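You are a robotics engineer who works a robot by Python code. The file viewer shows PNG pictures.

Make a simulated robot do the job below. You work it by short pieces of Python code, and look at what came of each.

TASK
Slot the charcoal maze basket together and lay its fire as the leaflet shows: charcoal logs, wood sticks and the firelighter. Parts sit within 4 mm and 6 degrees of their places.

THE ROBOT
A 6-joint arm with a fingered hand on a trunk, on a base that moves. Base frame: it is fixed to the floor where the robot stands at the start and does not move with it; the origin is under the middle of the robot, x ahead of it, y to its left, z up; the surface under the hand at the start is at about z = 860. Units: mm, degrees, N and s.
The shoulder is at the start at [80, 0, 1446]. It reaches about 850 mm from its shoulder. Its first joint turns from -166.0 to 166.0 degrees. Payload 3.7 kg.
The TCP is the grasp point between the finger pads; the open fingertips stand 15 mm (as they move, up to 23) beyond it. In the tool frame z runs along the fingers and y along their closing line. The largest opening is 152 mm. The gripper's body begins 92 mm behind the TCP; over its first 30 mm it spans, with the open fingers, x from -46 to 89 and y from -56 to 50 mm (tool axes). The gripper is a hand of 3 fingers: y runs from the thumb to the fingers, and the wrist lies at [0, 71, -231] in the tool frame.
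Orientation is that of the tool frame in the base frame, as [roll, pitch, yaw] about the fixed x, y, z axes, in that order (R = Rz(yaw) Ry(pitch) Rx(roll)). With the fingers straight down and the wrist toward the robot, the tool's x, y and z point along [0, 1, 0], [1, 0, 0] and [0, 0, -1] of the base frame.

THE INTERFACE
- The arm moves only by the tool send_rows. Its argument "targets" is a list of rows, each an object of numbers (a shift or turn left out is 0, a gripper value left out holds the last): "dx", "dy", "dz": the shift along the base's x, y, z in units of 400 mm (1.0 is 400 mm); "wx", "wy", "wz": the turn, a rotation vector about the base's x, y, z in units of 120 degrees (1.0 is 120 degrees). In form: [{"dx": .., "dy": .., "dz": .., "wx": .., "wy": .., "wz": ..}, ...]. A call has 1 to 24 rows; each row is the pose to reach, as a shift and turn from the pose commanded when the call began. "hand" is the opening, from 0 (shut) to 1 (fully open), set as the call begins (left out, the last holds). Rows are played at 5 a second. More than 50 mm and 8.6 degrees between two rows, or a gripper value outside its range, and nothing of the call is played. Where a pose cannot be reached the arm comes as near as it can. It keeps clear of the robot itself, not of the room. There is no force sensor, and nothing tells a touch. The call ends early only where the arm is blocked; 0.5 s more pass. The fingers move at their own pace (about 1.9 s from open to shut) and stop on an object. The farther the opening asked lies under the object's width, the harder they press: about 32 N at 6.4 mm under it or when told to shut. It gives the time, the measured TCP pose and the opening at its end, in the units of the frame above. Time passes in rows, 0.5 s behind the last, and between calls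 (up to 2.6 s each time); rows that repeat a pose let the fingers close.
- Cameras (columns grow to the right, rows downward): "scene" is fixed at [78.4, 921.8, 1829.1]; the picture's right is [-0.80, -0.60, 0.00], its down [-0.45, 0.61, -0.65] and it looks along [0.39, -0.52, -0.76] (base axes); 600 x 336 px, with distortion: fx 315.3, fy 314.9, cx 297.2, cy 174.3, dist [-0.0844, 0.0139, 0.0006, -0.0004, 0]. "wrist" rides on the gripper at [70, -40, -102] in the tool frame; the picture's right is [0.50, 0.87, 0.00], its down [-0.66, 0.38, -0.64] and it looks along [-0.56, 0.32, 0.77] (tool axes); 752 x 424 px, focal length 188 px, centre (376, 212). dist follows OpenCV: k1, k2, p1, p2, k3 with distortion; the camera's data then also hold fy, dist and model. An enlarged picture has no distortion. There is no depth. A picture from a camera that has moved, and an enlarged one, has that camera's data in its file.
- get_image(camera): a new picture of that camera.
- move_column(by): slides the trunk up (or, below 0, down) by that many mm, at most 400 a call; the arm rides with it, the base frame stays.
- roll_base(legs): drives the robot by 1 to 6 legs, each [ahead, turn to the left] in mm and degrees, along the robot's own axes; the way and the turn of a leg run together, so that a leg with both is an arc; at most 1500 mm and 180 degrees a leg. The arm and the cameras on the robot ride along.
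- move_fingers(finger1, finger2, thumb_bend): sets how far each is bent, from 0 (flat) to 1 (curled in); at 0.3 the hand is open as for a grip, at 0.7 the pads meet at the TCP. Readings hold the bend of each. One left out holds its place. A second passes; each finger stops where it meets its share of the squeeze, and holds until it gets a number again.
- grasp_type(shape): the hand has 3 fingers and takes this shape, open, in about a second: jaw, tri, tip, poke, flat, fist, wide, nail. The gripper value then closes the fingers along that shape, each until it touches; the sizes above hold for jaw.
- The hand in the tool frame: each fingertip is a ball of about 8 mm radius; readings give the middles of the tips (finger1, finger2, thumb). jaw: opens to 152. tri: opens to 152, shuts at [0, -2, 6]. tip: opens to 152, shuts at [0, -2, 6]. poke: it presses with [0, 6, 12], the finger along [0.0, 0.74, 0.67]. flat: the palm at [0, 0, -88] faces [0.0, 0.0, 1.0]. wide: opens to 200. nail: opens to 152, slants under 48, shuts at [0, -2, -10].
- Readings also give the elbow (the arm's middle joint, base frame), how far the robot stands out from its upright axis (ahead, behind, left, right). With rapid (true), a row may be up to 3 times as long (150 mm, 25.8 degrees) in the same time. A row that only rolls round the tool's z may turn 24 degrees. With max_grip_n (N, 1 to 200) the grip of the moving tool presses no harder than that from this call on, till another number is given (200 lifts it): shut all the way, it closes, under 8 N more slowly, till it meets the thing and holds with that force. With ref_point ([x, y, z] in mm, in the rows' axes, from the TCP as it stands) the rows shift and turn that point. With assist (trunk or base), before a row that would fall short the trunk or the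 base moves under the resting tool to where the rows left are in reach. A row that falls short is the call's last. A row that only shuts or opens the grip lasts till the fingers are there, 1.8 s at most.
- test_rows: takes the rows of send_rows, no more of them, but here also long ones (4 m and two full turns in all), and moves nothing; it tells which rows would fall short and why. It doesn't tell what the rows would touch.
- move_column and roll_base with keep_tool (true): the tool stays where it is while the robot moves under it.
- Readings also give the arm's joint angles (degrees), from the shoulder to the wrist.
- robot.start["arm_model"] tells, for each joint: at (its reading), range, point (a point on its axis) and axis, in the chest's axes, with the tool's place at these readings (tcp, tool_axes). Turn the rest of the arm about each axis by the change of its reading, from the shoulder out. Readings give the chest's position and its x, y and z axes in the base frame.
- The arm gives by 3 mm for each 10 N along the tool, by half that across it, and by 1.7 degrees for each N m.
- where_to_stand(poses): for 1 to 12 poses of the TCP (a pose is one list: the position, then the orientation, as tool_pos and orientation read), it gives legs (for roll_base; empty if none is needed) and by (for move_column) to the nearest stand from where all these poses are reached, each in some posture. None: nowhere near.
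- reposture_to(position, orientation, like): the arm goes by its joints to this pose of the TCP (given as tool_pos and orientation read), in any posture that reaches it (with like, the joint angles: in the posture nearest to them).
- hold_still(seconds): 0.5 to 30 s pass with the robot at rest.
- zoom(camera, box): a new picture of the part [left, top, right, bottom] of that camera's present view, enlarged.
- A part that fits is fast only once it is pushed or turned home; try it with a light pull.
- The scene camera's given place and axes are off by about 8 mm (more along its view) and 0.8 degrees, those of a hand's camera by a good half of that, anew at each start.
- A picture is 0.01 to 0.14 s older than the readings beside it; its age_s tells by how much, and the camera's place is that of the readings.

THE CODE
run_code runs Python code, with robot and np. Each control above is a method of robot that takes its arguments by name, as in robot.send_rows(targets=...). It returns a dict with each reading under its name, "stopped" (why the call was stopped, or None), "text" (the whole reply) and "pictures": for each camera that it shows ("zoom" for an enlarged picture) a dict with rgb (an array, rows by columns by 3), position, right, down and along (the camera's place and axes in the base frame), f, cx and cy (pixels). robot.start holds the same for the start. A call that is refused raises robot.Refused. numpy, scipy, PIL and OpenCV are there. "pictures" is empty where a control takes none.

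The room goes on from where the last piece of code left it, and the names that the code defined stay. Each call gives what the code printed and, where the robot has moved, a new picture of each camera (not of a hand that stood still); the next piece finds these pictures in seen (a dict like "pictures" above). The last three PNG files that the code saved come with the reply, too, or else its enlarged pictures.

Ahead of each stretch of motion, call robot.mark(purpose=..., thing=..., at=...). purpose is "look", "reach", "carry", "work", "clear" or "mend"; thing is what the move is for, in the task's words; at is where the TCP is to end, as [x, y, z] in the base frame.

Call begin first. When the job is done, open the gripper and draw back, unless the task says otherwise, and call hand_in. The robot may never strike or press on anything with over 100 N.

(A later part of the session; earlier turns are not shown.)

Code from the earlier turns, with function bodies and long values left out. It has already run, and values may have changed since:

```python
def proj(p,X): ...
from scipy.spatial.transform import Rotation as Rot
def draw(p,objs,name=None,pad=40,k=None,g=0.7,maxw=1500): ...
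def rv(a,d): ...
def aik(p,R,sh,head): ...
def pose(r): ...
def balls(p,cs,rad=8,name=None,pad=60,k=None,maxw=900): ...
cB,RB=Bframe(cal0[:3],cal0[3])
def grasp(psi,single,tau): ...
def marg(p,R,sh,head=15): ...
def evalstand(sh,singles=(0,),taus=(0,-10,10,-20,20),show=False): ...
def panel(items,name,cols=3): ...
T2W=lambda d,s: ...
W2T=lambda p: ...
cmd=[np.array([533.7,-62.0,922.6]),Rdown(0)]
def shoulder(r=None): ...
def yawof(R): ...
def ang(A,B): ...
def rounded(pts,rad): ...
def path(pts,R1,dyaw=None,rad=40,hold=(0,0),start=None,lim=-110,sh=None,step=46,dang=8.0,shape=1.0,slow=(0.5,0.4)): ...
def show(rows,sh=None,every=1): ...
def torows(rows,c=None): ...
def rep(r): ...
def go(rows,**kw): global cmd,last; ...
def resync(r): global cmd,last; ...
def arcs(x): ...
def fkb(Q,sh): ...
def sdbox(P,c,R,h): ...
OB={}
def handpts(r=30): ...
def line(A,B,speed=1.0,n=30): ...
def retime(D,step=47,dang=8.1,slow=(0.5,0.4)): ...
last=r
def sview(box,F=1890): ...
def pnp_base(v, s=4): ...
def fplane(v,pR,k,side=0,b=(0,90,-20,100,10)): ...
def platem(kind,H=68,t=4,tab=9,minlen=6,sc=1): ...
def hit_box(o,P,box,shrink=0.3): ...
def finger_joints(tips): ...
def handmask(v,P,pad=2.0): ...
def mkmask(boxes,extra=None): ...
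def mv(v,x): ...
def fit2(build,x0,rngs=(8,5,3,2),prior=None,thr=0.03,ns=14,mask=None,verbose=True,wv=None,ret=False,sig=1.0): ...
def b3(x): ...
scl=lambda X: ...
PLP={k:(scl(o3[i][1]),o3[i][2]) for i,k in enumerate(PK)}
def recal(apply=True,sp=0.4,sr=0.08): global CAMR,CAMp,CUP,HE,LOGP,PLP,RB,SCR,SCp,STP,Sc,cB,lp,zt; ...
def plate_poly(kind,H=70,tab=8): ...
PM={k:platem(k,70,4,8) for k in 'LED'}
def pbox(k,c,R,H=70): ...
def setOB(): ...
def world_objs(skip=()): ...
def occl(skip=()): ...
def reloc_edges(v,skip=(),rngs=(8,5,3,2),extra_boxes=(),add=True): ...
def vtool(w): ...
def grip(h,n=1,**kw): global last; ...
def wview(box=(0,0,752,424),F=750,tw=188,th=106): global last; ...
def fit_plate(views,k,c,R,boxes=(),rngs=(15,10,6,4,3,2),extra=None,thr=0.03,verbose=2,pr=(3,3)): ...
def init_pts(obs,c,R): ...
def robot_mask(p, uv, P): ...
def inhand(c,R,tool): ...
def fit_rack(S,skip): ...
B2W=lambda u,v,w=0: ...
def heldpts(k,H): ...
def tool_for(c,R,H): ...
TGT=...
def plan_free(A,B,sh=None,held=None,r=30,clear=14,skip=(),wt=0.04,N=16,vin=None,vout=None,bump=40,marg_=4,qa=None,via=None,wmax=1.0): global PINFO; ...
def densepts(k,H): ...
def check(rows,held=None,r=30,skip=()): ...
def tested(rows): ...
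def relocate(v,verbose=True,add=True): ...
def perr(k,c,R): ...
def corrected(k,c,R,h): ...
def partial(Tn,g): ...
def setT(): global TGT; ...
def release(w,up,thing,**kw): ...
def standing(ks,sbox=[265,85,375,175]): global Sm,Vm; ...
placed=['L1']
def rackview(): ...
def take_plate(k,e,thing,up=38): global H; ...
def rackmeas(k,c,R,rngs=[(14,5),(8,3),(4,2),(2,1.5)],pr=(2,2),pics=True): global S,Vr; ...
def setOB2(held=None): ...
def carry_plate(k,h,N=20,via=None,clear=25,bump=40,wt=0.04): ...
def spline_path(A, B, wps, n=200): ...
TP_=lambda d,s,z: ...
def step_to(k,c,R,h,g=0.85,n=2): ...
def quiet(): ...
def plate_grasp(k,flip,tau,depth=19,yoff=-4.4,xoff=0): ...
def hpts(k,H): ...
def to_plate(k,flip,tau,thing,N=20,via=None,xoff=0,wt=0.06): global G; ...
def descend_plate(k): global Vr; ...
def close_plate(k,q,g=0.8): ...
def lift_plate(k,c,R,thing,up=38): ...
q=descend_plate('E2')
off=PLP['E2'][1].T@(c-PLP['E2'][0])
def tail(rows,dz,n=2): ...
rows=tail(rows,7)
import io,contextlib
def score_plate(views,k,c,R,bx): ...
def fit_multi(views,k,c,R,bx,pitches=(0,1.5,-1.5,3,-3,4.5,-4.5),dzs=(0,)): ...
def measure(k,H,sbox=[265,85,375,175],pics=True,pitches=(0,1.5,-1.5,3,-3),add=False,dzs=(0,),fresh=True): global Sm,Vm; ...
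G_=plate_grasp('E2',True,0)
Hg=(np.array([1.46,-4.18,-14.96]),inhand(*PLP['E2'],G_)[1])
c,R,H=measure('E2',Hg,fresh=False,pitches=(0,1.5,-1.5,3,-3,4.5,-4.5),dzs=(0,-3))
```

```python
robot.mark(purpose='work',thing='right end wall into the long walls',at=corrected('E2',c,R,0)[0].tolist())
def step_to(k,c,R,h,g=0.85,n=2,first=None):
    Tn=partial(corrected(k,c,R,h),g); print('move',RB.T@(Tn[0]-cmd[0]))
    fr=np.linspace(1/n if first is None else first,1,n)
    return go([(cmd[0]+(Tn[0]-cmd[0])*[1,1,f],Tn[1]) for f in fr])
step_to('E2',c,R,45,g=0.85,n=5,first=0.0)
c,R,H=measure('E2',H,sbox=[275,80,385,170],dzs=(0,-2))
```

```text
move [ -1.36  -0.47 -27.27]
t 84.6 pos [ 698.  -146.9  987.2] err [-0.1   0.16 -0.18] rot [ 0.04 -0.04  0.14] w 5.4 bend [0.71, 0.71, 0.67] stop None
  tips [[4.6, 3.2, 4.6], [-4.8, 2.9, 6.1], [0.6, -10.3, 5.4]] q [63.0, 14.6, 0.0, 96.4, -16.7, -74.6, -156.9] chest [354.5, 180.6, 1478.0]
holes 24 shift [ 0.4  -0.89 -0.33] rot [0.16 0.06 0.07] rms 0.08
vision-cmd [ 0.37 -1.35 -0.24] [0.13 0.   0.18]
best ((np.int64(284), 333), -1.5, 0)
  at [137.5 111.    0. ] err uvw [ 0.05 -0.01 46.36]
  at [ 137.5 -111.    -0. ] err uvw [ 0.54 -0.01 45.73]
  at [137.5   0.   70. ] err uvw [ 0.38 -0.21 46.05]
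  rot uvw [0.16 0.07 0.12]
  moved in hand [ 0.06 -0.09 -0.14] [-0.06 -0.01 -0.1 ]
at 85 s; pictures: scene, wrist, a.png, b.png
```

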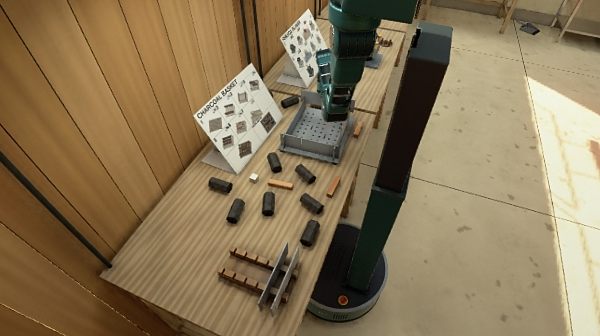

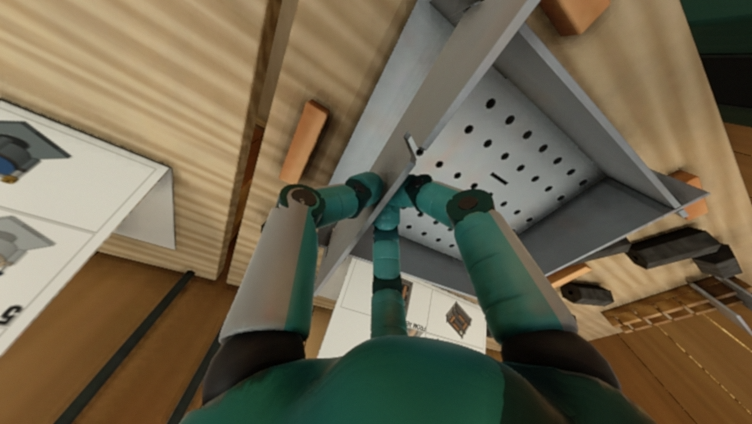

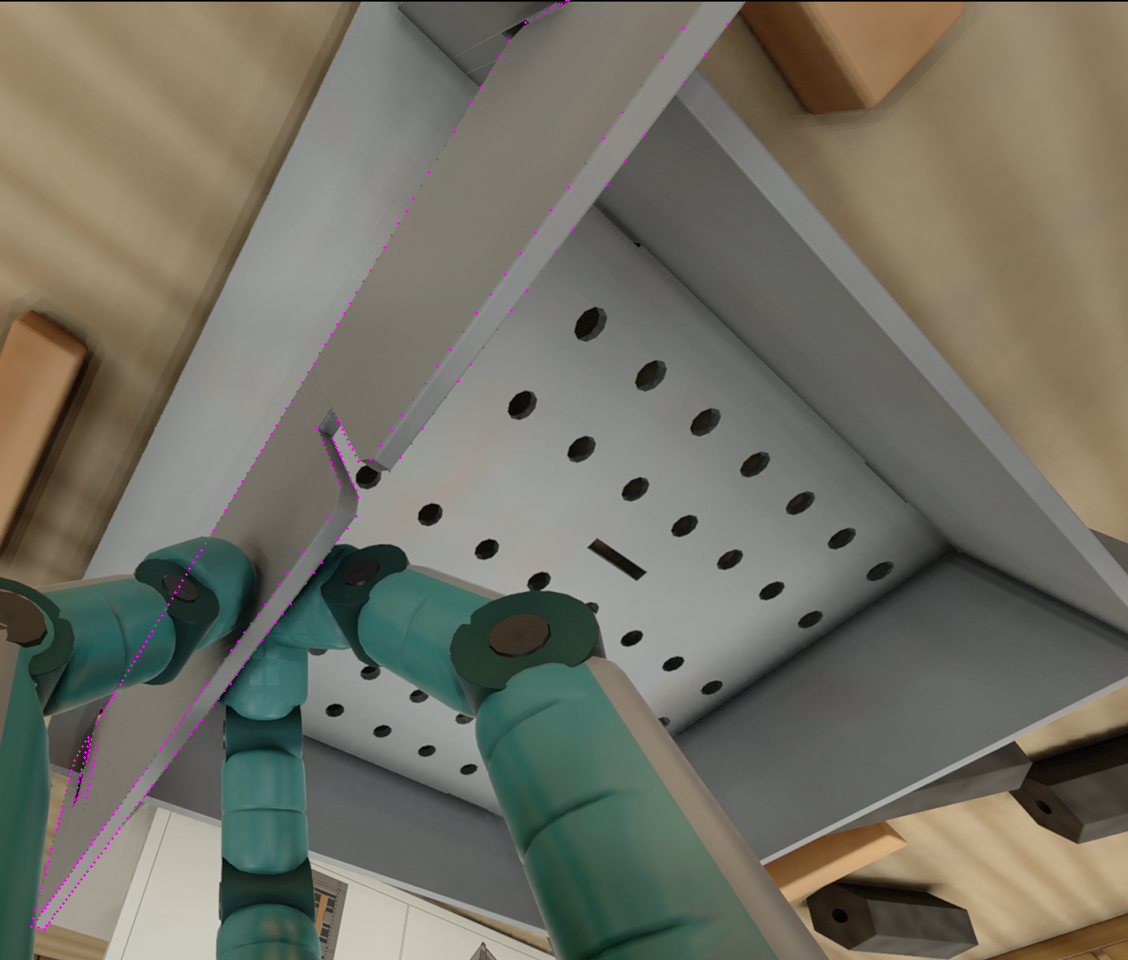

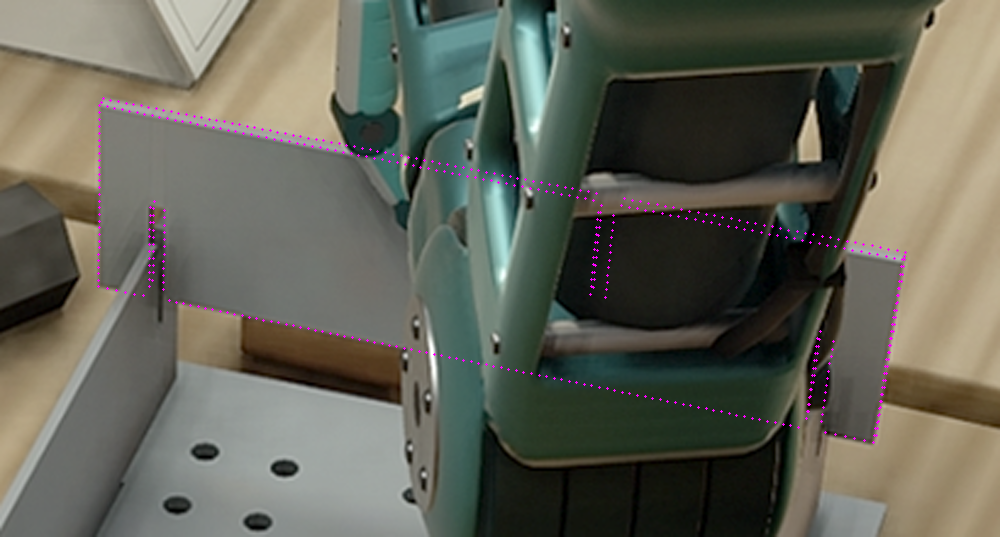

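```python
step_to('E2',c,R,10,g=0.5,n=6)
c,R,H=measure('E2',H,sbox=[275,80,385,170],pics=False)
```

```text
move [ -0.18   0.1  -36.06]
t 86.2 pos [ 697.6 -147.9  948.5] err [-0.54 -1.05 -2.82] rot [ 0.1  -0.11  0.2 ] w 5.4 bend [0.71, 0.71, 0.67] stop None
  tips [[4.6, 3.2, 4.6], [-4.8, 2.9, 6.1], [0.6, -10.3, 5.4]] q [63.1, 13.5, 0.0, 89.5, -17.4, -67.0, -154.5] chest [354.4, 180.8, 1478.0]
holes 28 shift [ 0.48 -0.71 -0.34] rot [-0.01 -0.03 -0.  ] rms 0.1
vision-cmd [-0.25 -1.45 -2.28] [ 0.21 -0.07  0.22]
best ((np.int64(287), 323), 1.5, 0)
  at [137.5 111.    0. ] err uvw [-0.6   0.16  9.17]
  at [ 137.5 -111.    -0. ] err uvw [0.34 0.18 6.01]
  at [137.5   0.   70. ] err uvw [-0.04 -0.82  7.58]
  rot uvw [0.81 0.07 0.24]
  moved in hand [0.08 0.16 0.37] [ 0.03 -0.64 -0.15]
at 86 s; pictures: scene, wrist, z.png
```

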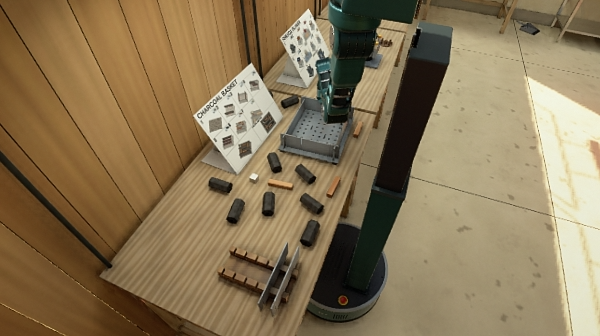

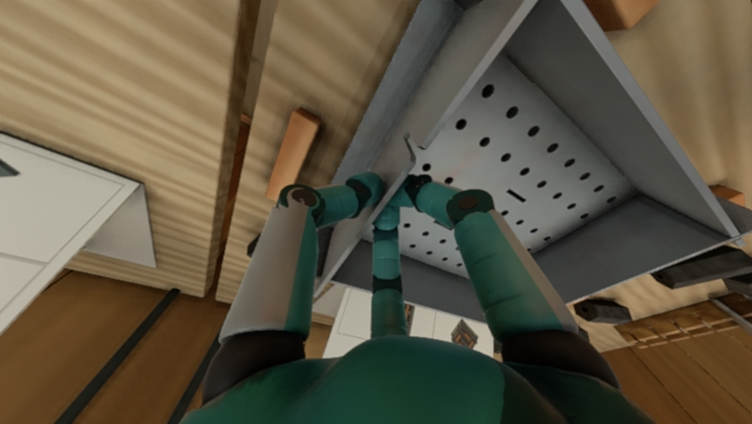

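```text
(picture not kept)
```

```python
step_to('E2',c,R,-3.0,g=0.7,n=3)
c,R,H=measure('E2',H,sbox=[275,80,385,170],pics=False)
assert abs((c-TGT['E2'][0])[2])<0.9
PLP['E2']=TGT['E2']; placed.append('E2')
r=release(24,42,'right end wall')
standing(['E2'],sbox=[262,80,385,180])
```

```text
move [  0.04   0.52 -10.62]
t 87.1 pos [ 699.8 -148.3  940.8] err [ 1.15 -1.57  0.1 ] rot [-0.05 -0.12 -0.12] w 5.5 bend [0.71, 0.71, 0.67] stop None
  tips [[4.6, 3.2, 4.6], [-4.8, 2.9, 6.1], [0.6, -10.3, 5.4]] q [62.4, 13.7, 0.0, 87.4, -19.1, -65.7, -152.9] chest [352.4, 181.8, 1479.1]
holes 27 shift [ 0.41 -1.54 -1.27] rot [ 0.15 -0.02  0.01] rms 0.09
vision-cmd [ 0.17 -1.26  0.75] [ 0.02  0.1  -0.06]
best ((np.int64(272), 318), 1.5, 0)
  at [137.5 111.    0. ] err uvw [-1.38 -0.03  0.06]
  at [ 137.5 -111.    -0. ] err uvw [-0.01 -0.02  1.02]
  at [137.5   0.   70. ] err uvw [0.13 0.28 0.54]
  rot uvw [-0.25  0.68  0.35]
  moved in hand [-0.01 -0.23 -0.5 ] [-0.78  0.28 -0.58]
t 89.2 pos [ 700.5 -147.   981.1] err [ 1.85 -0.27 -1.6 ] rot [-0.15 -0.15 -0.12] w 26.6 bend [0.64, 0.64, 0.63] stop None
  tips [[17.8, 9.8, 6.2], [-17.2, 9.7, 6.3], [0.6, -20.8, 6.2]] q [62.3, 14.7, 0.0, 94.8, -18.2, -73.6, -155.6] chest [352.7, 181.5, 1479.0]
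holes 29 shift [-0.19 -0.58 -0.07] rot [ 0.05 -0.05 -0.  ] rms 0.1
vision-cmd [ 1.15 -1.46 -0.91]
n 338 med 0.29 inl 0.89 sd 
plate corr [-0.34  0.05  0.62 -0.64 -0.35  0.34]
  at [137.5 111.    0. ] err uvw [-1.39 -0.09 -0.04]
  at [ 137.5 -111.    -0. ] err uvw [-0.07 -0.08  1.29]
  at [137.5   0.   70. ] err uvw [0.05 0.34 0.62]
  rot uvw [-0.35  0.64  0.34]
at 89 s; pictures: scene, wrist, z.png, a.png, b.png
```

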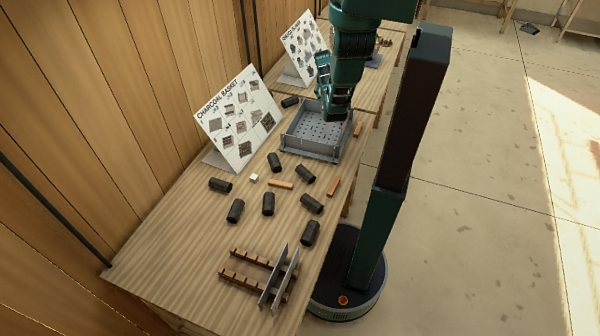

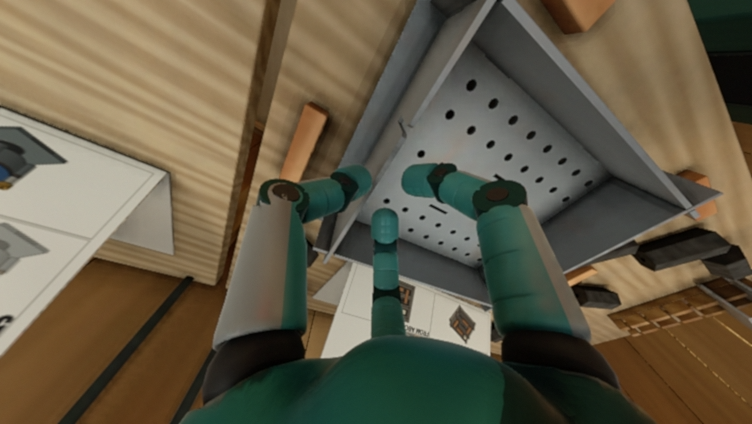

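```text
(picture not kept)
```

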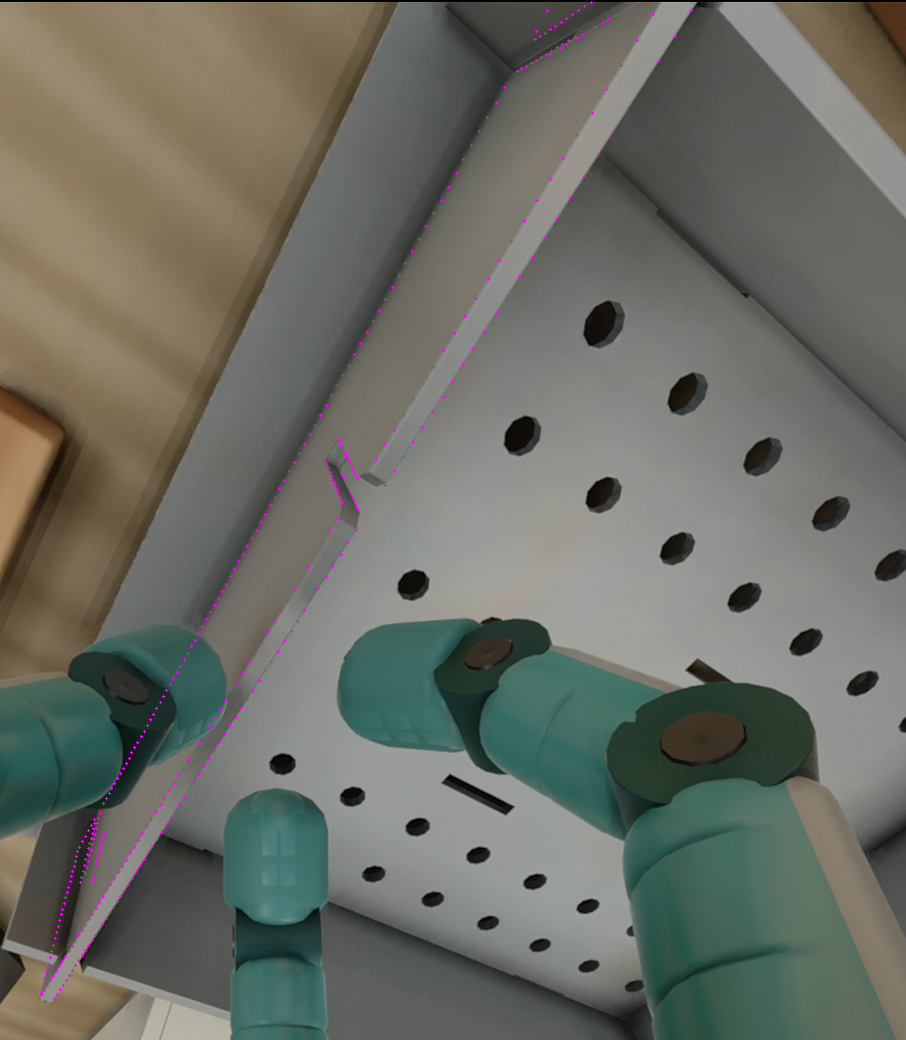

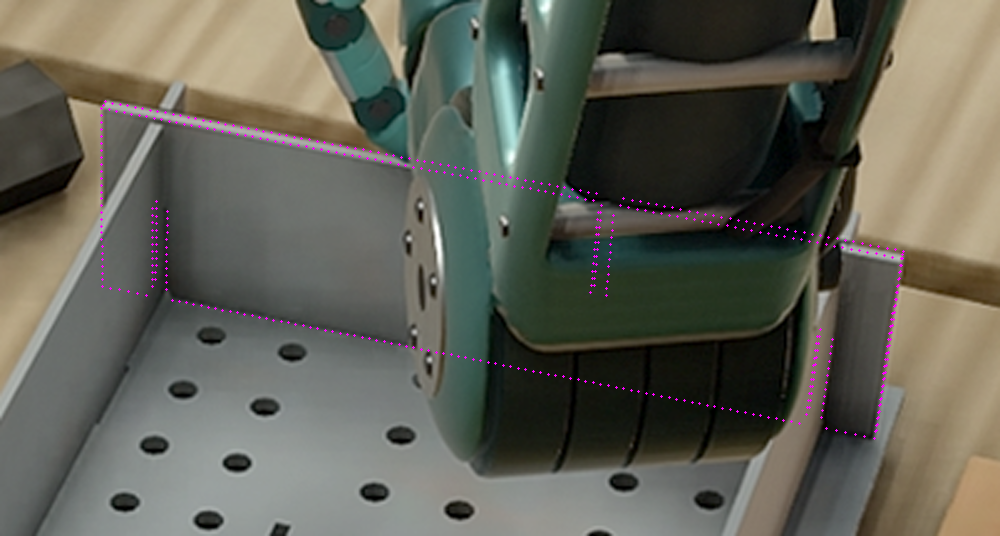

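```python
OB['fat']=(B2W(0,0,0),RB,np.array([158,131,70.]))
def plate_grasp(k,flip,tau,depth=21,yoff=-4.3,xoff=0):
    c,R=PLP[k]; psi=np.degrees(np.arctan2(R[1,1],R[0,1]))+(180 if flip else 0); Rt=grasp(psi,0,tau)
    return c+R@[xoff,0,-depth]-Rt@[0,yoff,6],Rt
rows=to_plate('D1',True,0,'far divider',N=18,xoff=1.5); rows=rows+[rows[-1]]; show(rows,every=3); tested(rows)
assert len(rows)<=24 and PINFO['clear']>3 and PINFO['jm']>1
r=go(rows); q=descend_plate('D1')
```

```text
free: {'len': 891.0, 'rot': 88.3, 'tilt': 3.0, 'clear': 7.8, 'ends': 7.8, 'mid': 21.8, 'jm': 3.9}
20
clear: 12fat 17fat 21fat 23fat 23fat 22fat 22fat 22fat 52fat 62log3 63log2 58log2 56log2 57log2 58log2 48D1 28D1 22D1 17D1 8D1
0 [ 698. -113.  988.] T [ 236. -290.] yaw 109 tilt 2 (array([  59.,   10.,  102.,  -18.,  -77., -156.]), 16)
3 [689.  26. 995.] T [ 264. -153.] yaw 120 tilt 2 (array([  40.,   -5.,  122.,  -24.,  -83., -150.]), 22)
6 [666. 164. 993.] T [278. -14.] yaw 133 tilt 3 (array([   8.,  -15.,  131.,  -34.,  -90., -135.]), 16)
9 [614. 292. 981.] T [260. 124.] yaw 149 tilt 2 (array([ -32.,  -18.,  130.,  -40., -100., -115.]), 15)
12 [544. 413. 978.] T [224. 259.] yaw 165 tilt 1 (array([ -63.,   -9.,  123.,  -42., -110., -103.]), 5)
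15 [465. 529. 983.] T [177. 390.] yaw 179 tilt 2 (array([ -81.,    6.,  107.,  -42., -111.,  -99.]), 4)
18 [380. 633. 983.] T [122. 513.] yaw -169 tilt 1 (array([ -91.,   24.,   81.,  -41., -104.,  -95.]), 11)
20 [370. 644. 969.] T [116. 526.] yaw -165 tilt 0 (array([-92.,  26.,  75., -41., -99., -95.]), 16)
t 93.7 pos [370.3 641.9 966.8] err [ 0.18 -2.13 -2.28] rot [-0.1  -0.03  0.12] w 26.6 bend [0.64, 0.64, 0.63] stop None
  tips [[17.8, 9.8, 6.2], [-17.2, 9.7, 6.3], [0.6, -20.8, 6.2]] q [-92.2, 25.3, 0.0, 74.9, -40.6, -99.1, -95.1] chest [352.9, 181.5, 1479.0]
t 94.9 pos [370.7 644.1 930.6] err [ 0.58  0.07 -0.48] rot [ 0.   -0.    0.02] w 26.6 bend [0.64, 0.64, 0.63] stop None
  tips [[17.8, 9.8, 6.2], [-17.2, 9.7, 6.3], [0.6, -20.8, 6.2]] q [-92.2, 25.7, 0.0, 66.4, -40.0, -92.8, -89.8] chest [352.6, 182.0, 1479.0]
n 203 med 0.25 inl 0.95 sd 
cam corr [-0.31 -0.65 -0.51 -0.05 -0.01 -0.04]
vision-cmd [-0.49  0.69 -0.49] plate point in tool [-0.7  -4.6   3.51]
at 95 s; pictures: scene, wrist, a.png
```

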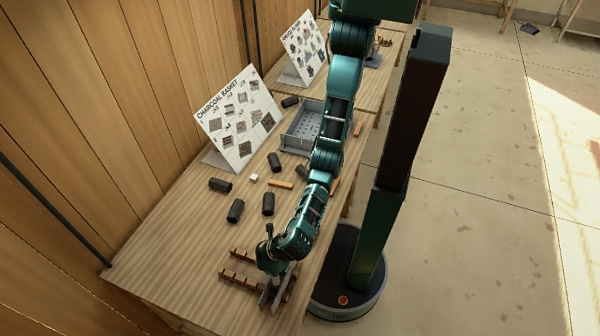

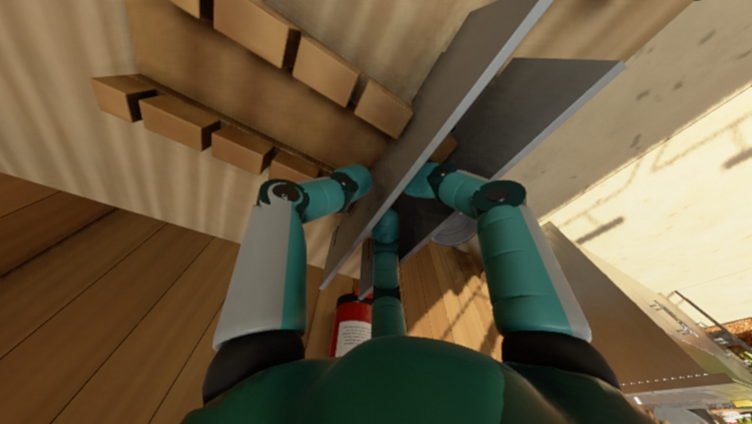

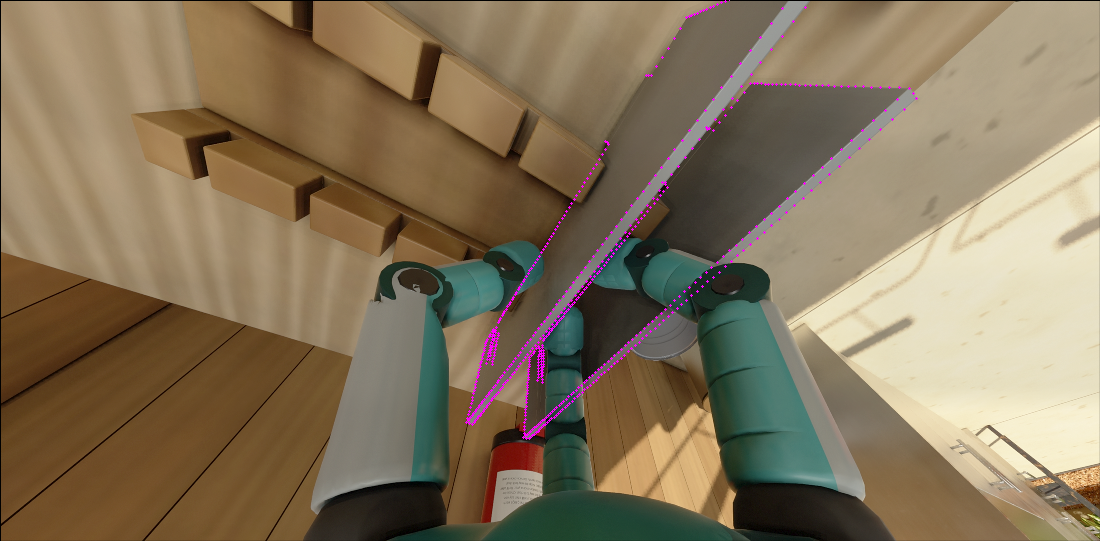

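```python
import inspect
for k in PLP: print(k, PLP[k][0], yawof(PLP[k][1]), TGT[k][0])
print(OB.keys())
```

```text
L1 [764.19  12.04 950.68] -58.04182227198738 [763.94  11.54 950.63]
L2 [551.97 -54.87 950.86] 83.75681319906367 [551.99 -54.5  950.63]
E1 [616.85 109.23 950.58] -61.03319221598501 [617.07 109.8  950.69]
E2 [ 699.21 -152.7   951.19] 162.1677549166145 [ 698.87 -152.75  950.57]
D1 [373.89 646.57 946.08] 23.173794478272328 [678.03  38.51 950.65]
D2 [335.16 636.24 946.08] 23.14281548705172 [637.9  -81.46 950.61]
dict_keys(['table', 'leaflet', 'leafstand', 'wall', 'base', 'D1', 'D2', 'rack', 'log0', 'log1', 'log2', 'log3', 'log4', 'log5', 'log6', 'log7', 'log8', 'stick0', 'stick1', 'stick2', 'stick3', 'cube', 'L1', 'column', 'L2', 'fat', 'E1', 'E2'])
at 95 s; pictures: none, as the robot has not moved
```

```python
c,R,H=close_plate('D1',q,g=0.5)
```

```text
shift [ 0.1   0.03 -0.  ]
t 97.5 pos [369.4 645.2 929.3] err [-0.82  1.15 -1.78] rot [-0.12  0.07  0.02] w 6.3 bend [0.71, 0.72, 0.68] stop None
  tips [[5.4, 3.1, 5.0], [-4.9, 2.9, 3.7], [0.0, -9.5, 4.6]] q [-92.2, 25.7, 0.0, 66.4, -40.0, -92.8, -89.8] chest [353.1, 182.8, 1478.4]
n 77 med 0.28 inl 0.97 sd 
cam corr [ 0.15  0.25 -1.25  0.09 -0.01  0.01]
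vision-cmd [-0.64  0.62 -1.21] [-0.08  0.    0.04]
n 332 med 0.21 inl 0.97 sd 
plate corr [-0.64 -0.39  0.1  -0.    0.1   0.29]
in hand [ -1.34  -4.26 -16.32] from slot [-0.64 -0.39  0.1 ] [-0.    0.1   0.29]
at 98 s; pictures: scene, wrist, a.png, b.png
```

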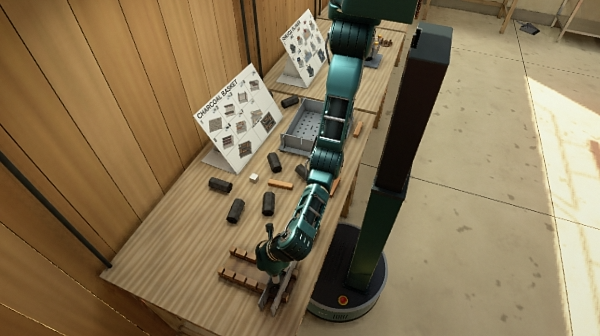

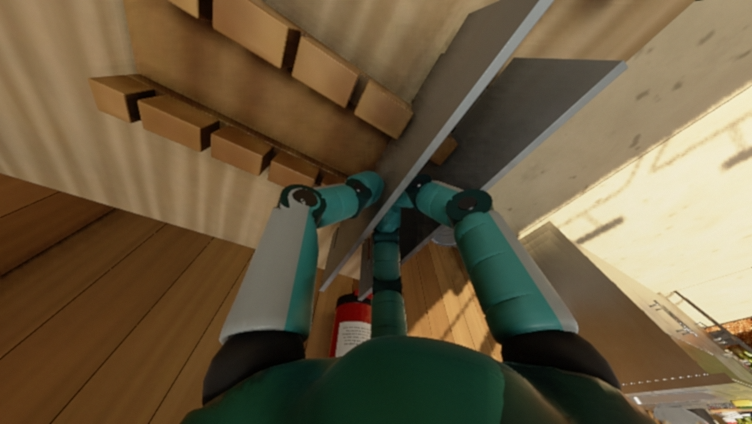

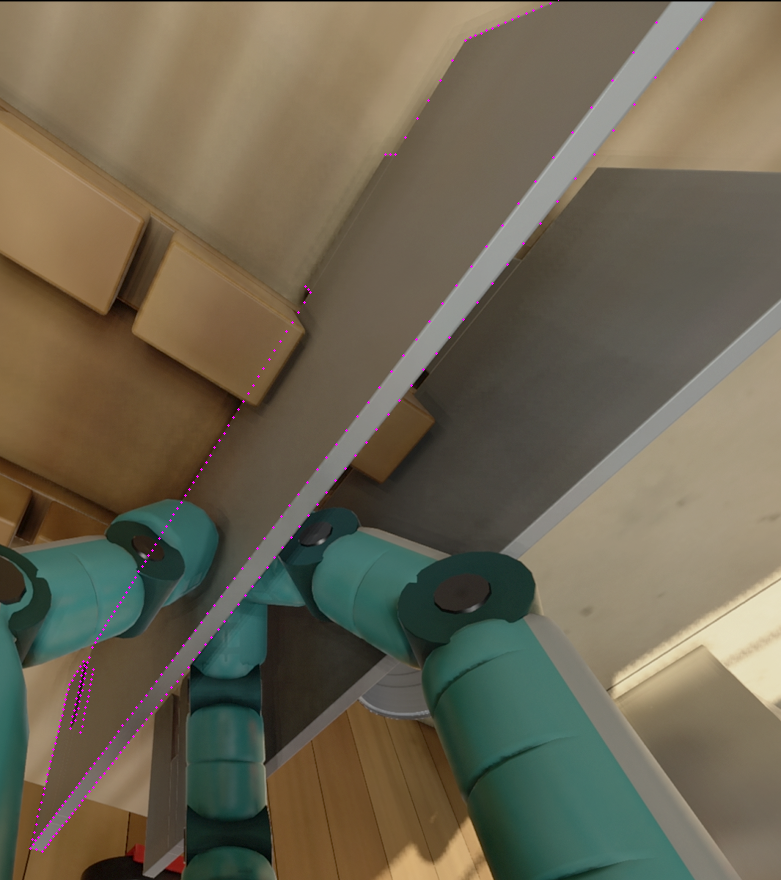

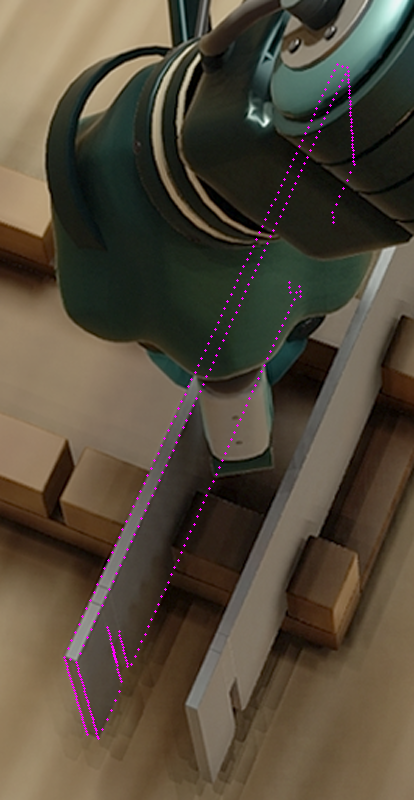

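```python
c,R,H=lift_plate('D1',c,R,'far divider')
print(W2T(cmd[0]),W2T(TGT['D1'][0]))
```

```text
t 98.8 pos [370.8 644.1 970.3] err [ 0.36 -0.01  1.22] rot [-0.12  0.07  0.02] w 6.3 bend [0.71, 0.72, 0.68] stop None
  tips [[5.4, 3.1, 5.0], [-4.9, 2.9, 3.7], [0.0, -9.5, 4.6]] q [-92.0, 25.4, 0.0, 75.6, -40.6, -99.5, -95.7] chest [353.2, 182.4, 1478.4]
n 51 med 0.16 inl 0.9 sd 
cam corr [-0.04  0.62 -0.4  -0.   -0.11  0.02]
vision-cmd [ 0.86 -0.05  1.19] [-0.02 -0.11  0.03]
n 352 med 0.22 inl 0.97 sd 
plate corr [0.44 1.15 2.61 0.1  0.18 0.25]
in hand [ -1.3   -4.32 -16.42] from slot [ 0.43  1.15 40.61] [0.1  0.18 0.25]
[116.18 526.29] [ 256.54 -138.29]
at 99 s; pictures: scene, wrist, a.png, b.png
```

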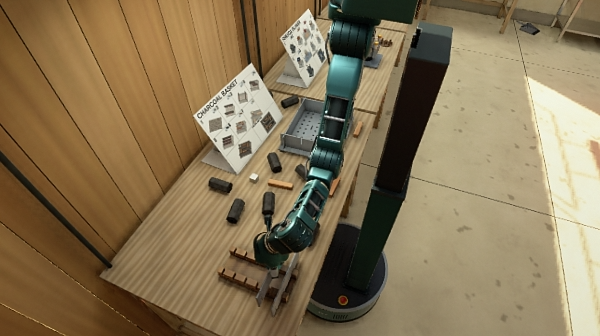

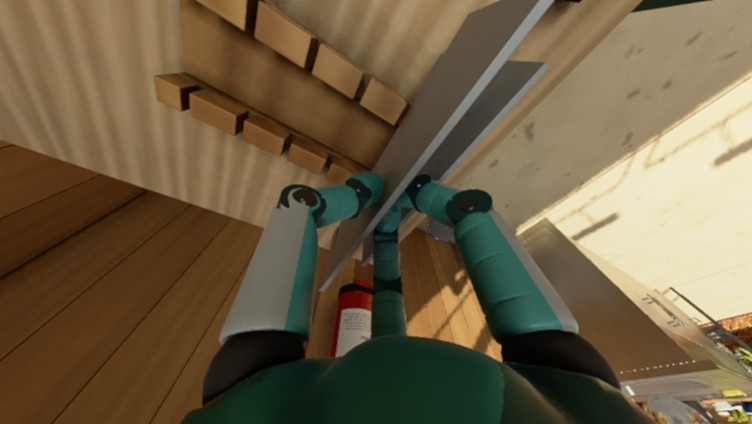

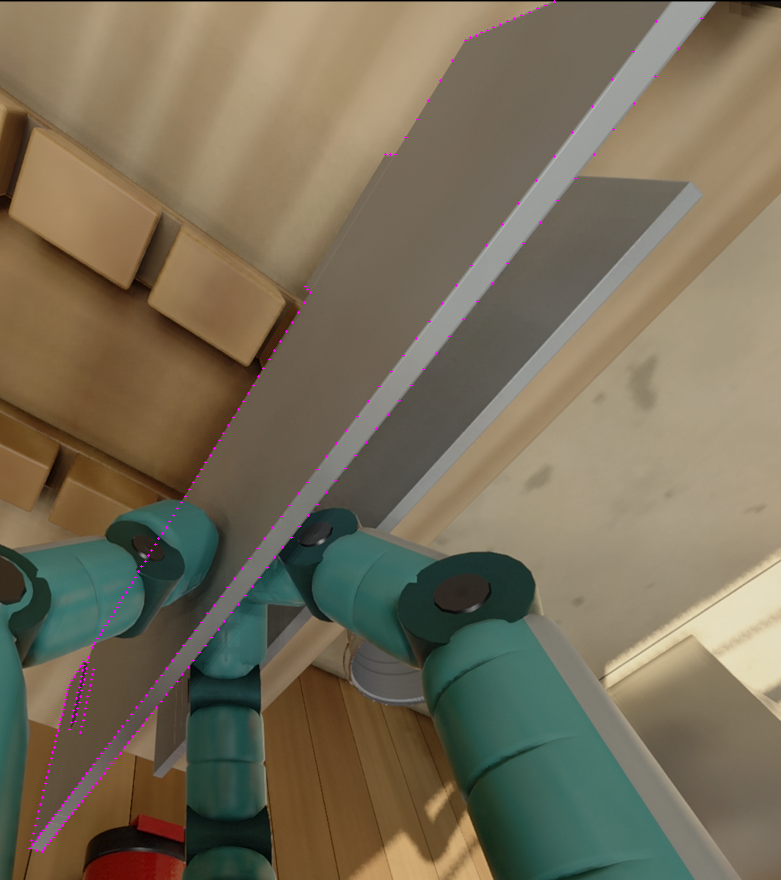

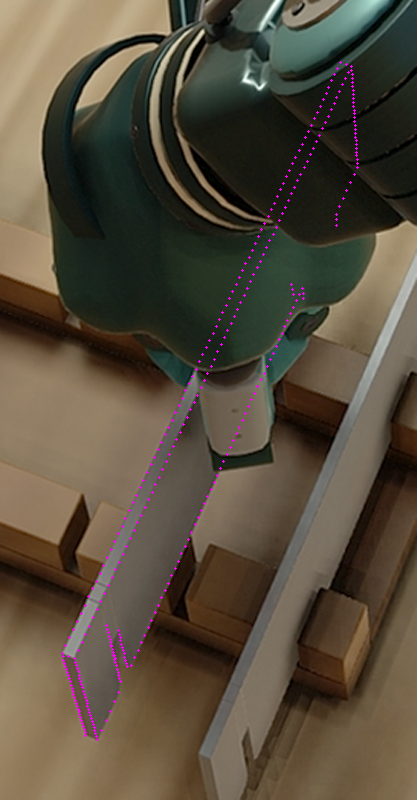

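```python
import time
t0=time.time()
rows=carry_plate('D1',86,N=30,via=[TP_(330,500,985),TP_(430,400,985),TP_(380,150,1020)],bump=0,wt=0.08)
print(time.time()-t0); show(rows,2); tested(rows)
```

```text
free: {'len': 976.8, 'rot': 358.0, 'tilt': 3.4, 'clear': 8.0, 'ends': 8.0, 'mid': 24.4, 'jm': 3.8}
45
clear: 9rack 12rack 17rack 22rack 25rack 27rack 27rack 27rack 27rack 27rack 29rack 34rack 34rack 29rack 26rack 26rack 32rack 38table 33log0 31log0 31log0 33log0 34log0 33log0 33log0 34log0 30log1 30log1 31log1 28log0 26log0 31log0 34leaflet 30leaflet 38leaflet 48leaflet 59leaflet 34fat 25fat 24fat 25fat 21fat 15fat 9fat 6fat
39.03115248680115
Traceback (most recent call last):
  File "code86", line 4, in <module>
    print(time.time()-t0); show(rows,2); tested(rows)
                           ~~~~^^^^^^^^
  File "code25", line 44, in show
    shp,hd=sh or shoulder()
    ^^^^^^
TypeError: cannot unpack non-iterable int object
at 99 s; pictures: none, as the robot has not moved
```

```python
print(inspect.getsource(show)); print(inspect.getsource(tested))
show(rows,every=2); tested(rows)
```

```text
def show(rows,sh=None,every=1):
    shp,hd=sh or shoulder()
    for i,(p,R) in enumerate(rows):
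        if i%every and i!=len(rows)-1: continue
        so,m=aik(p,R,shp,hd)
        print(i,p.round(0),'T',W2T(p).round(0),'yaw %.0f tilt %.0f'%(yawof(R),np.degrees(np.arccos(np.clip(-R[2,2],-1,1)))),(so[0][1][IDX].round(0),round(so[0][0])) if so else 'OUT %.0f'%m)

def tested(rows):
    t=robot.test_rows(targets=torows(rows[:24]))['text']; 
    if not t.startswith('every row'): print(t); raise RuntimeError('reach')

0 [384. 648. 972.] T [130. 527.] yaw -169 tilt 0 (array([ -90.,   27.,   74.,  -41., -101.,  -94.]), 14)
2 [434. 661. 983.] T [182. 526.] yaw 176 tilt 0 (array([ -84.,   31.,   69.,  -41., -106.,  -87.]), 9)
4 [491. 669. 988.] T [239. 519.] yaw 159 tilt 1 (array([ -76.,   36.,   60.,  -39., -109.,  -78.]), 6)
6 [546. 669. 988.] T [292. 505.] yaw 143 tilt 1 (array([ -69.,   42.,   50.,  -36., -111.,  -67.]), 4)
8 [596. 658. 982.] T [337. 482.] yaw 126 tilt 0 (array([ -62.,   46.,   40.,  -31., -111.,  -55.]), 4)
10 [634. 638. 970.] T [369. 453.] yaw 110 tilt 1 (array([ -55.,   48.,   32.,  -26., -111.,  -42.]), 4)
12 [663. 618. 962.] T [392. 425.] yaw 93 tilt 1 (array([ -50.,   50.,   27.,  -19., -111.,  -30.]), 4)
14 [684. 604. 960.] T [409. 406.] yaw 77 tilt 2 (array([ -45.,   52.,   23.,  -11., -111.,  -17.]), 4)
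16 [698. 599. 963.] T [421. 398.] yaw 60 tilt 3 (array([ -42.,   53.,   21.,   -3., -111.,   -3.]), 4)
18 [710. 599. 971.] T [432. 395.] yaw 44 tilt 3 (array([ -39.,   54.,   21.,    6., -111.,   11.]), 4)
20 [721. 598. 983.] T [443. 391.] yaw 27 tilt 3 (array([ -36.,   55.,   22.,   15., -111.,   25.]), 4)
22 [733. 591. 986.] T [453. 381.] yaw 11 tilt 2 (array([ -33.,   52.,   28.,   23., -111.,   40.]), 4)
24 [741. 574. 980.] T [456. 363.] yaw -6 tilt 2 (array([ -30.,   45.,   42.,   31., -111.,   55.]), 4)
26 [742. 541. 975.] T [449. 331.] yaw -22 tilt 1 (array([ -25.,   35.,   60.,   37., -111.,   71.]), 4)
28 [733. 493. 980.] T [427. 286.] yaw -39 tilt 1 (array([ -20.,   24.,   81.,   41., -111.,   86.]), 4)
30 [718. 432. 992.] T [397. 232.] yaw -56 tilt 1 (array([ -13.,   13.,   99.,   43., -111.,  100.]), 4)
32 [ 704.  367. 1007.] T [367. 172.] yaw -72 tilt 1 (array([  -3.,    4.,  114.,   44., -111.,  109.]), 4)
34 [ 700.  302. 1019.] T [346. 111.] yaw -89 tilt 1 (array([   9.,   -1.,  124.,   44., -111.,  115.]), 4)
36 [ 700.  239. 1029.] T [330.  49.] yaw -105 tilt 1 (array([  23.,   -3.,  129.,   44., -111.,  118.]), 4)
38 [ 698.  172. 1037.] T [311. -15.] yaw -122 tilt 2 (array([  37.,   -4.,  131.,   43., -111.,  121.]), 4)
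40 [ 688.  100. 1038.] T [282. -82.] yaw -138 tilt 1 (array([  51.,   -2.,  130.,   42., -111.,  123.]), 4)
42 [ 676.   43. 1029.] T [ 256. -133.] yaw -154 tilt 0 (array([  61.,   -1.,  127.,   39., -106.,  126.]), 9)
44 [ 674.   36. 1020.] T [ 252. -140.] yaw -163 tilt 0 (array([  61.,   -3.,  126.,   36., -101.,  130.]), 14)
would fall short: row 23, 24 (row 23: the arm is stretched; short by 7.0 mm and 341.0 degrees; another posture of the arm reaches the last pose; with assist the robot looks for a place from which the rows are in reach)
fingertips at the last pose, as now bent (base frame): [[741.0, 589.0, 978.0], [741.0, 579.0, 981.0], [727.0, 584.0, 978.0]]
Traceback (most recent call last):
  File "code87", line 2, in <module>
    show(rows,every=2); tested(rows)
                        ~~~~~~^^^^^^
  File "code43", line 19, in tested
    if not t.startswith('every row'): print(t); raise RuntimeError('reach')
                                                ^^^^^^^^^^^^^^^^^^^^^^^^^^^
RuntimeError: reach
at 99 s; pictures: scene, wrist
```

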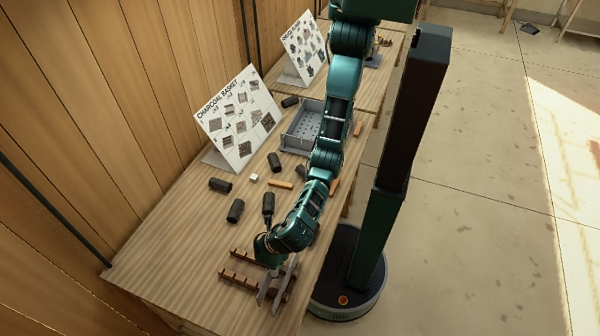

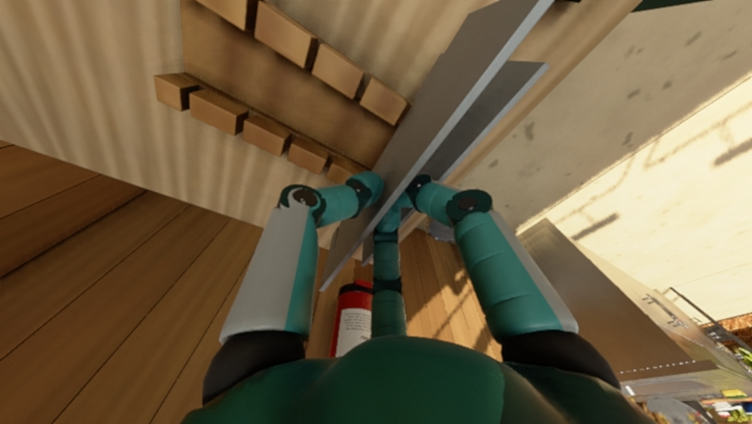

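```python
def torows(rows,ref=None):
    p0,R0=ref or cmd; out=[]; prev=np.zeros(3)
    for r in rows:
        p,R=r[0],r[1]; w=np.degrees(Rot.from_matrix(R@R0.T).as_rotvec()); n=np.linalg.norm(w)
        if n>1e-6:
            cand=[w*(n+360*k)/n for k in (0,-1,1)]; w=min(cand,key=lambda x:np.linalg.norm(x-prev))
        prev=w; d=(np.asarray(p)-p0)/400; w=w/120
        out.append(dict(dx=float(d[0]),dy=float(d[1]),dz=float(d[2]),wx=float(w[0]),wy=float(w[1]),wz=float(w[2])))
    return out
print(robot.test_rows(targets=torows(rows[:24]))['text'])
print(robot.test_rows(targets=torows(rows[1::2]))['text'])
print([round(t['wz']*120) for t in torows(rows[22:],rows[21])])
```

```text
every row is in reach
fingertips at the last pose, as now bent (base frame): [[741.0, 589.0, 978.0], [741.0, 579.0, 981.0], [727.0, 584.0, 978.0]]
every row is in reach
fingertips at the last pose, as now bent (base frame): [[673.0, 30.0, 1018.0], [670.0, 39.0, 1020.0], [685.0, 39.0, 1018.0]]
[-8, -17, -25, -33, -41, -50, -58, -66, -74, -83, -91, -99, -107, -116, -124, -132, -140, -149, -157, -165, -173, -178, -182]
at 99 s; pictures: scene, wrist
```

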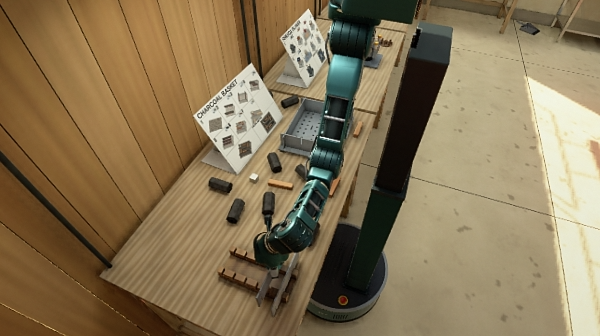

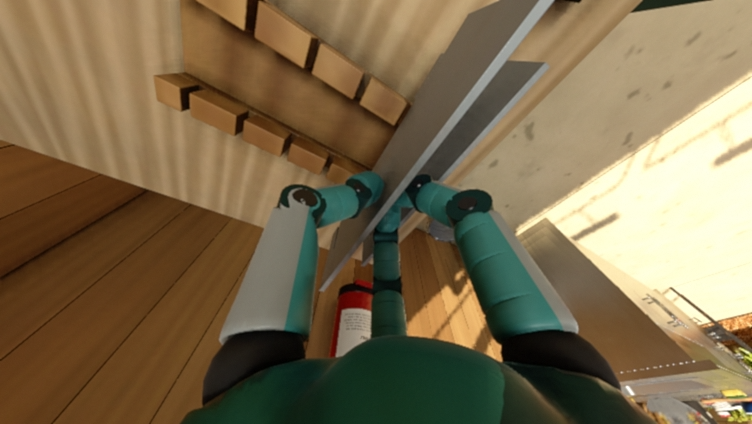

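```python
rowsD1=rows
go(rowsD1[:23])
V=wview((0,0,752,370)); quiet()
assert 5<last['opening']<8 if 'opening' in last else True
go(rowsD1[23:])
c,R,H=measure('D1',H,[262,60,385,180])
```

```text
t 104.7 pos [733.  590.7 985.8] err [-0.07 -0.65 -0.23] rot [-0.33 -0.01  0.04] w 6.2 bend [0.71, 0.72, 0.68] stop None
  tips [[5.4, 3.1, 5.0], [-4.9, 2.9, 3.7], [0.0, -9.5, 4.6]] q [-33.3, 52.9, 0.0, 26.7, 22.8, -110.5, 39.9] chest [353.6, 182.3, 1478.8]
t 109.5 pos [ 675.3   35.7 1019.1] err [ 1.   -0.23 -1.14] rot [0.21 0.07 0.12] w 6.2 bend [0.71, 0.72, 0.68] stop None
  tips [[4.7, 3.0, 4.3], [-4.9, 2.9, 3.7], [0.0, -9.5, 4.6]] q [61.5, -2.7, 0.0, 125.9, 35.9, -100.5, 130.1] chest [354.5, 181.2, 1480.0]
holes 23 shift [0.57 0.44 2.06] rot [-0.04 -0.08  0.04] rms 0.14
vision-cmd [-0.59 -1.07 -0.19] [ 0.02 -0.05  0.1 ]
best ((np.int64(281), 367), -1.5, 0)
  at [-137.5   37.     0. ] err uvw [ 0.81 -0.63 86.73]
  at [ 20.  37. -10.] err uvw [ 0.76 -0.31 85.86]
  at [-51.3  37.   70. ] err uvw [ 1.2  -0.87 86.26]
  rot uvw [0.32 0.32 0.1 ]
  moved in hand [ 0.4  -0.03 -0.44] [ 0.26 -0.32  0.  ]
at 109 s; pictures: scene, wrist, z.png, a.png, b.png
```

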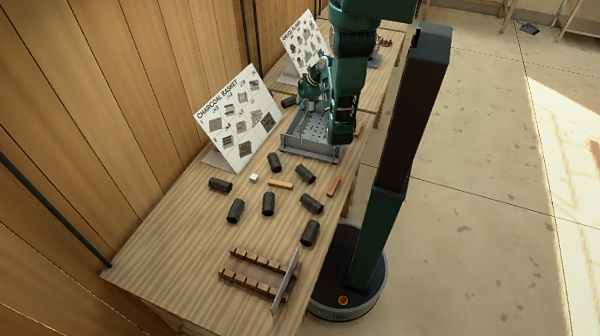

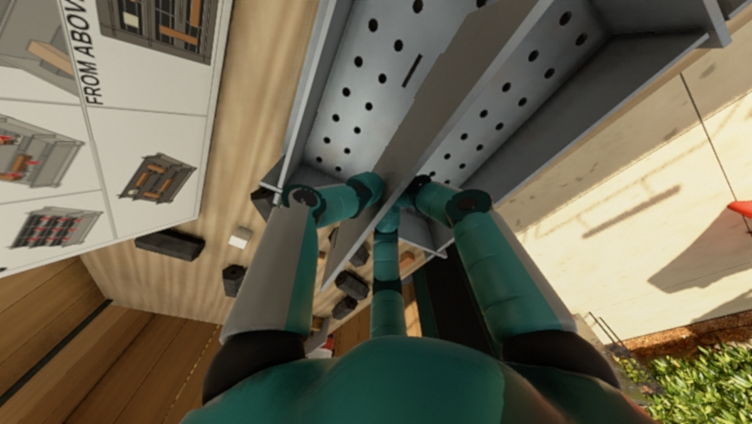

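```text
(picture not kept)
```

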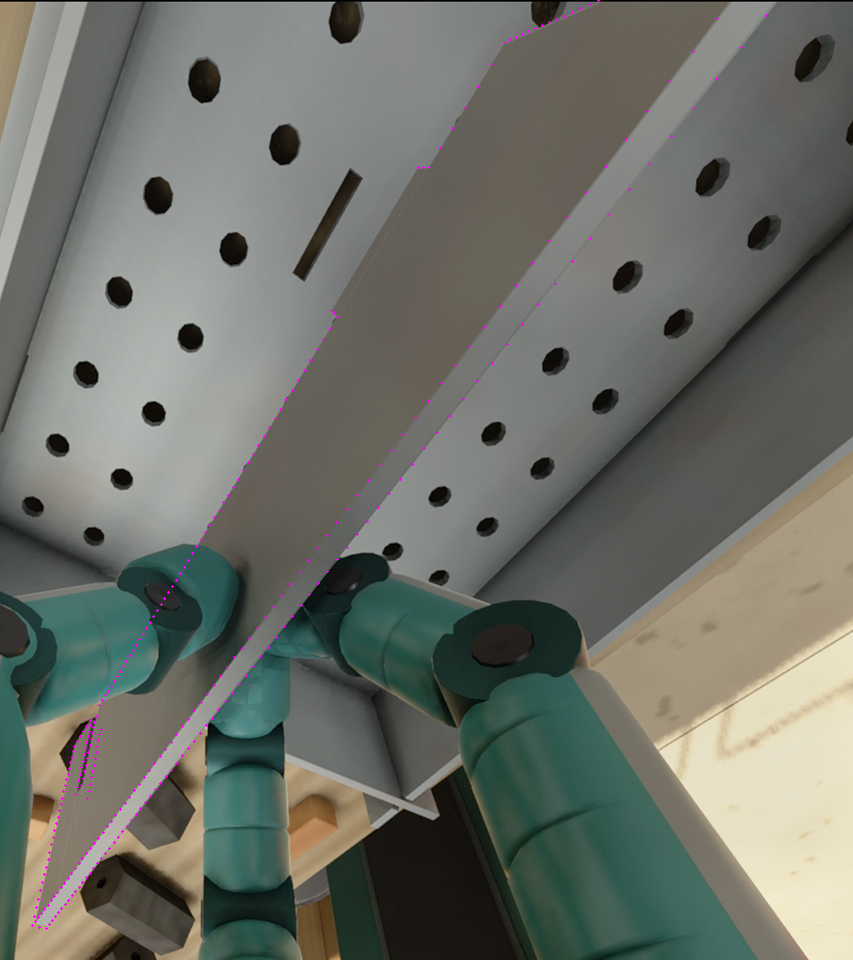

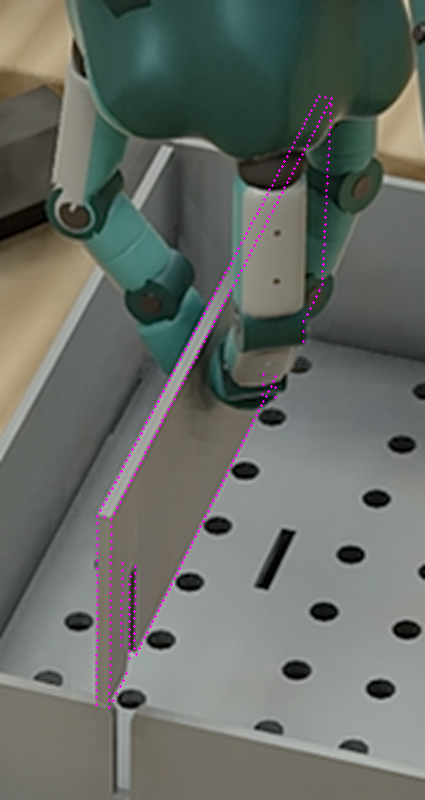

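```python
step_to('D1',c,R,40,g=1.0,n=4,first=0.15) if False else None
Tn=corrected('D1',c,R,41); Tn=partial(Tn,1.0); Tn=(cmd[0]+(Tn[0]-cmd[0])*[0.85,0.85,1],Tn[1]); print('move',RB.T@(Tn[0]-cmd[0]))
go([(cmd[0]+(Tn[0]-cmd[0])*[1,1,f],Tn[1]) for f in (0.15,0.4,0.68,0.9,1.0)])
c,R,H=measure('D1',H,[262,70,385,180])
```

```text
move [ -0.96   0.66 -45.24]
t 110.7 pos [674.3  36.4 974.5] err [-0.34 -0.66 -0.51] rot [-0.05 -0.03  0.31] w 6.2 bend [0.71, 0.72, 0.68] stop None
  tips [[4.7, 3.0, 4.3], [-4.9, 2.9, 3.7], [0.0, -9.5, 4.6]] q [60.9, -5.8, 0.0, 119.0, 34.5, -91.9, 124.2] chest [354.5, 181.3, 1480.0]
holes 23 shift [0.69 0.18 0.74] rot [ 0.02 -0.1  -0.  ] rms 0.15
vision-cmd [-1.5  -1.02  0.74] [-0.21  0.04  0.24]
best ((np.int64(300), 342), 3, 0)
  at [-137.5   37.     0. ] err uvw [-0.06 -1.31 41.44]
  at [ 20.  37. -10.] err uvw [-0.08 -1.12 41.17]
  at [-51.3  37.   70. ] err uvw [ 0.06 -1.22 41.29]
  rot uvw [0.01 0.1  0.07]
  moved in hand [0.29 0.29 0.63] [ 0.16 -0.29  0.07]
at 111 s; pictures: scene, wrist, a.png, b.png
```

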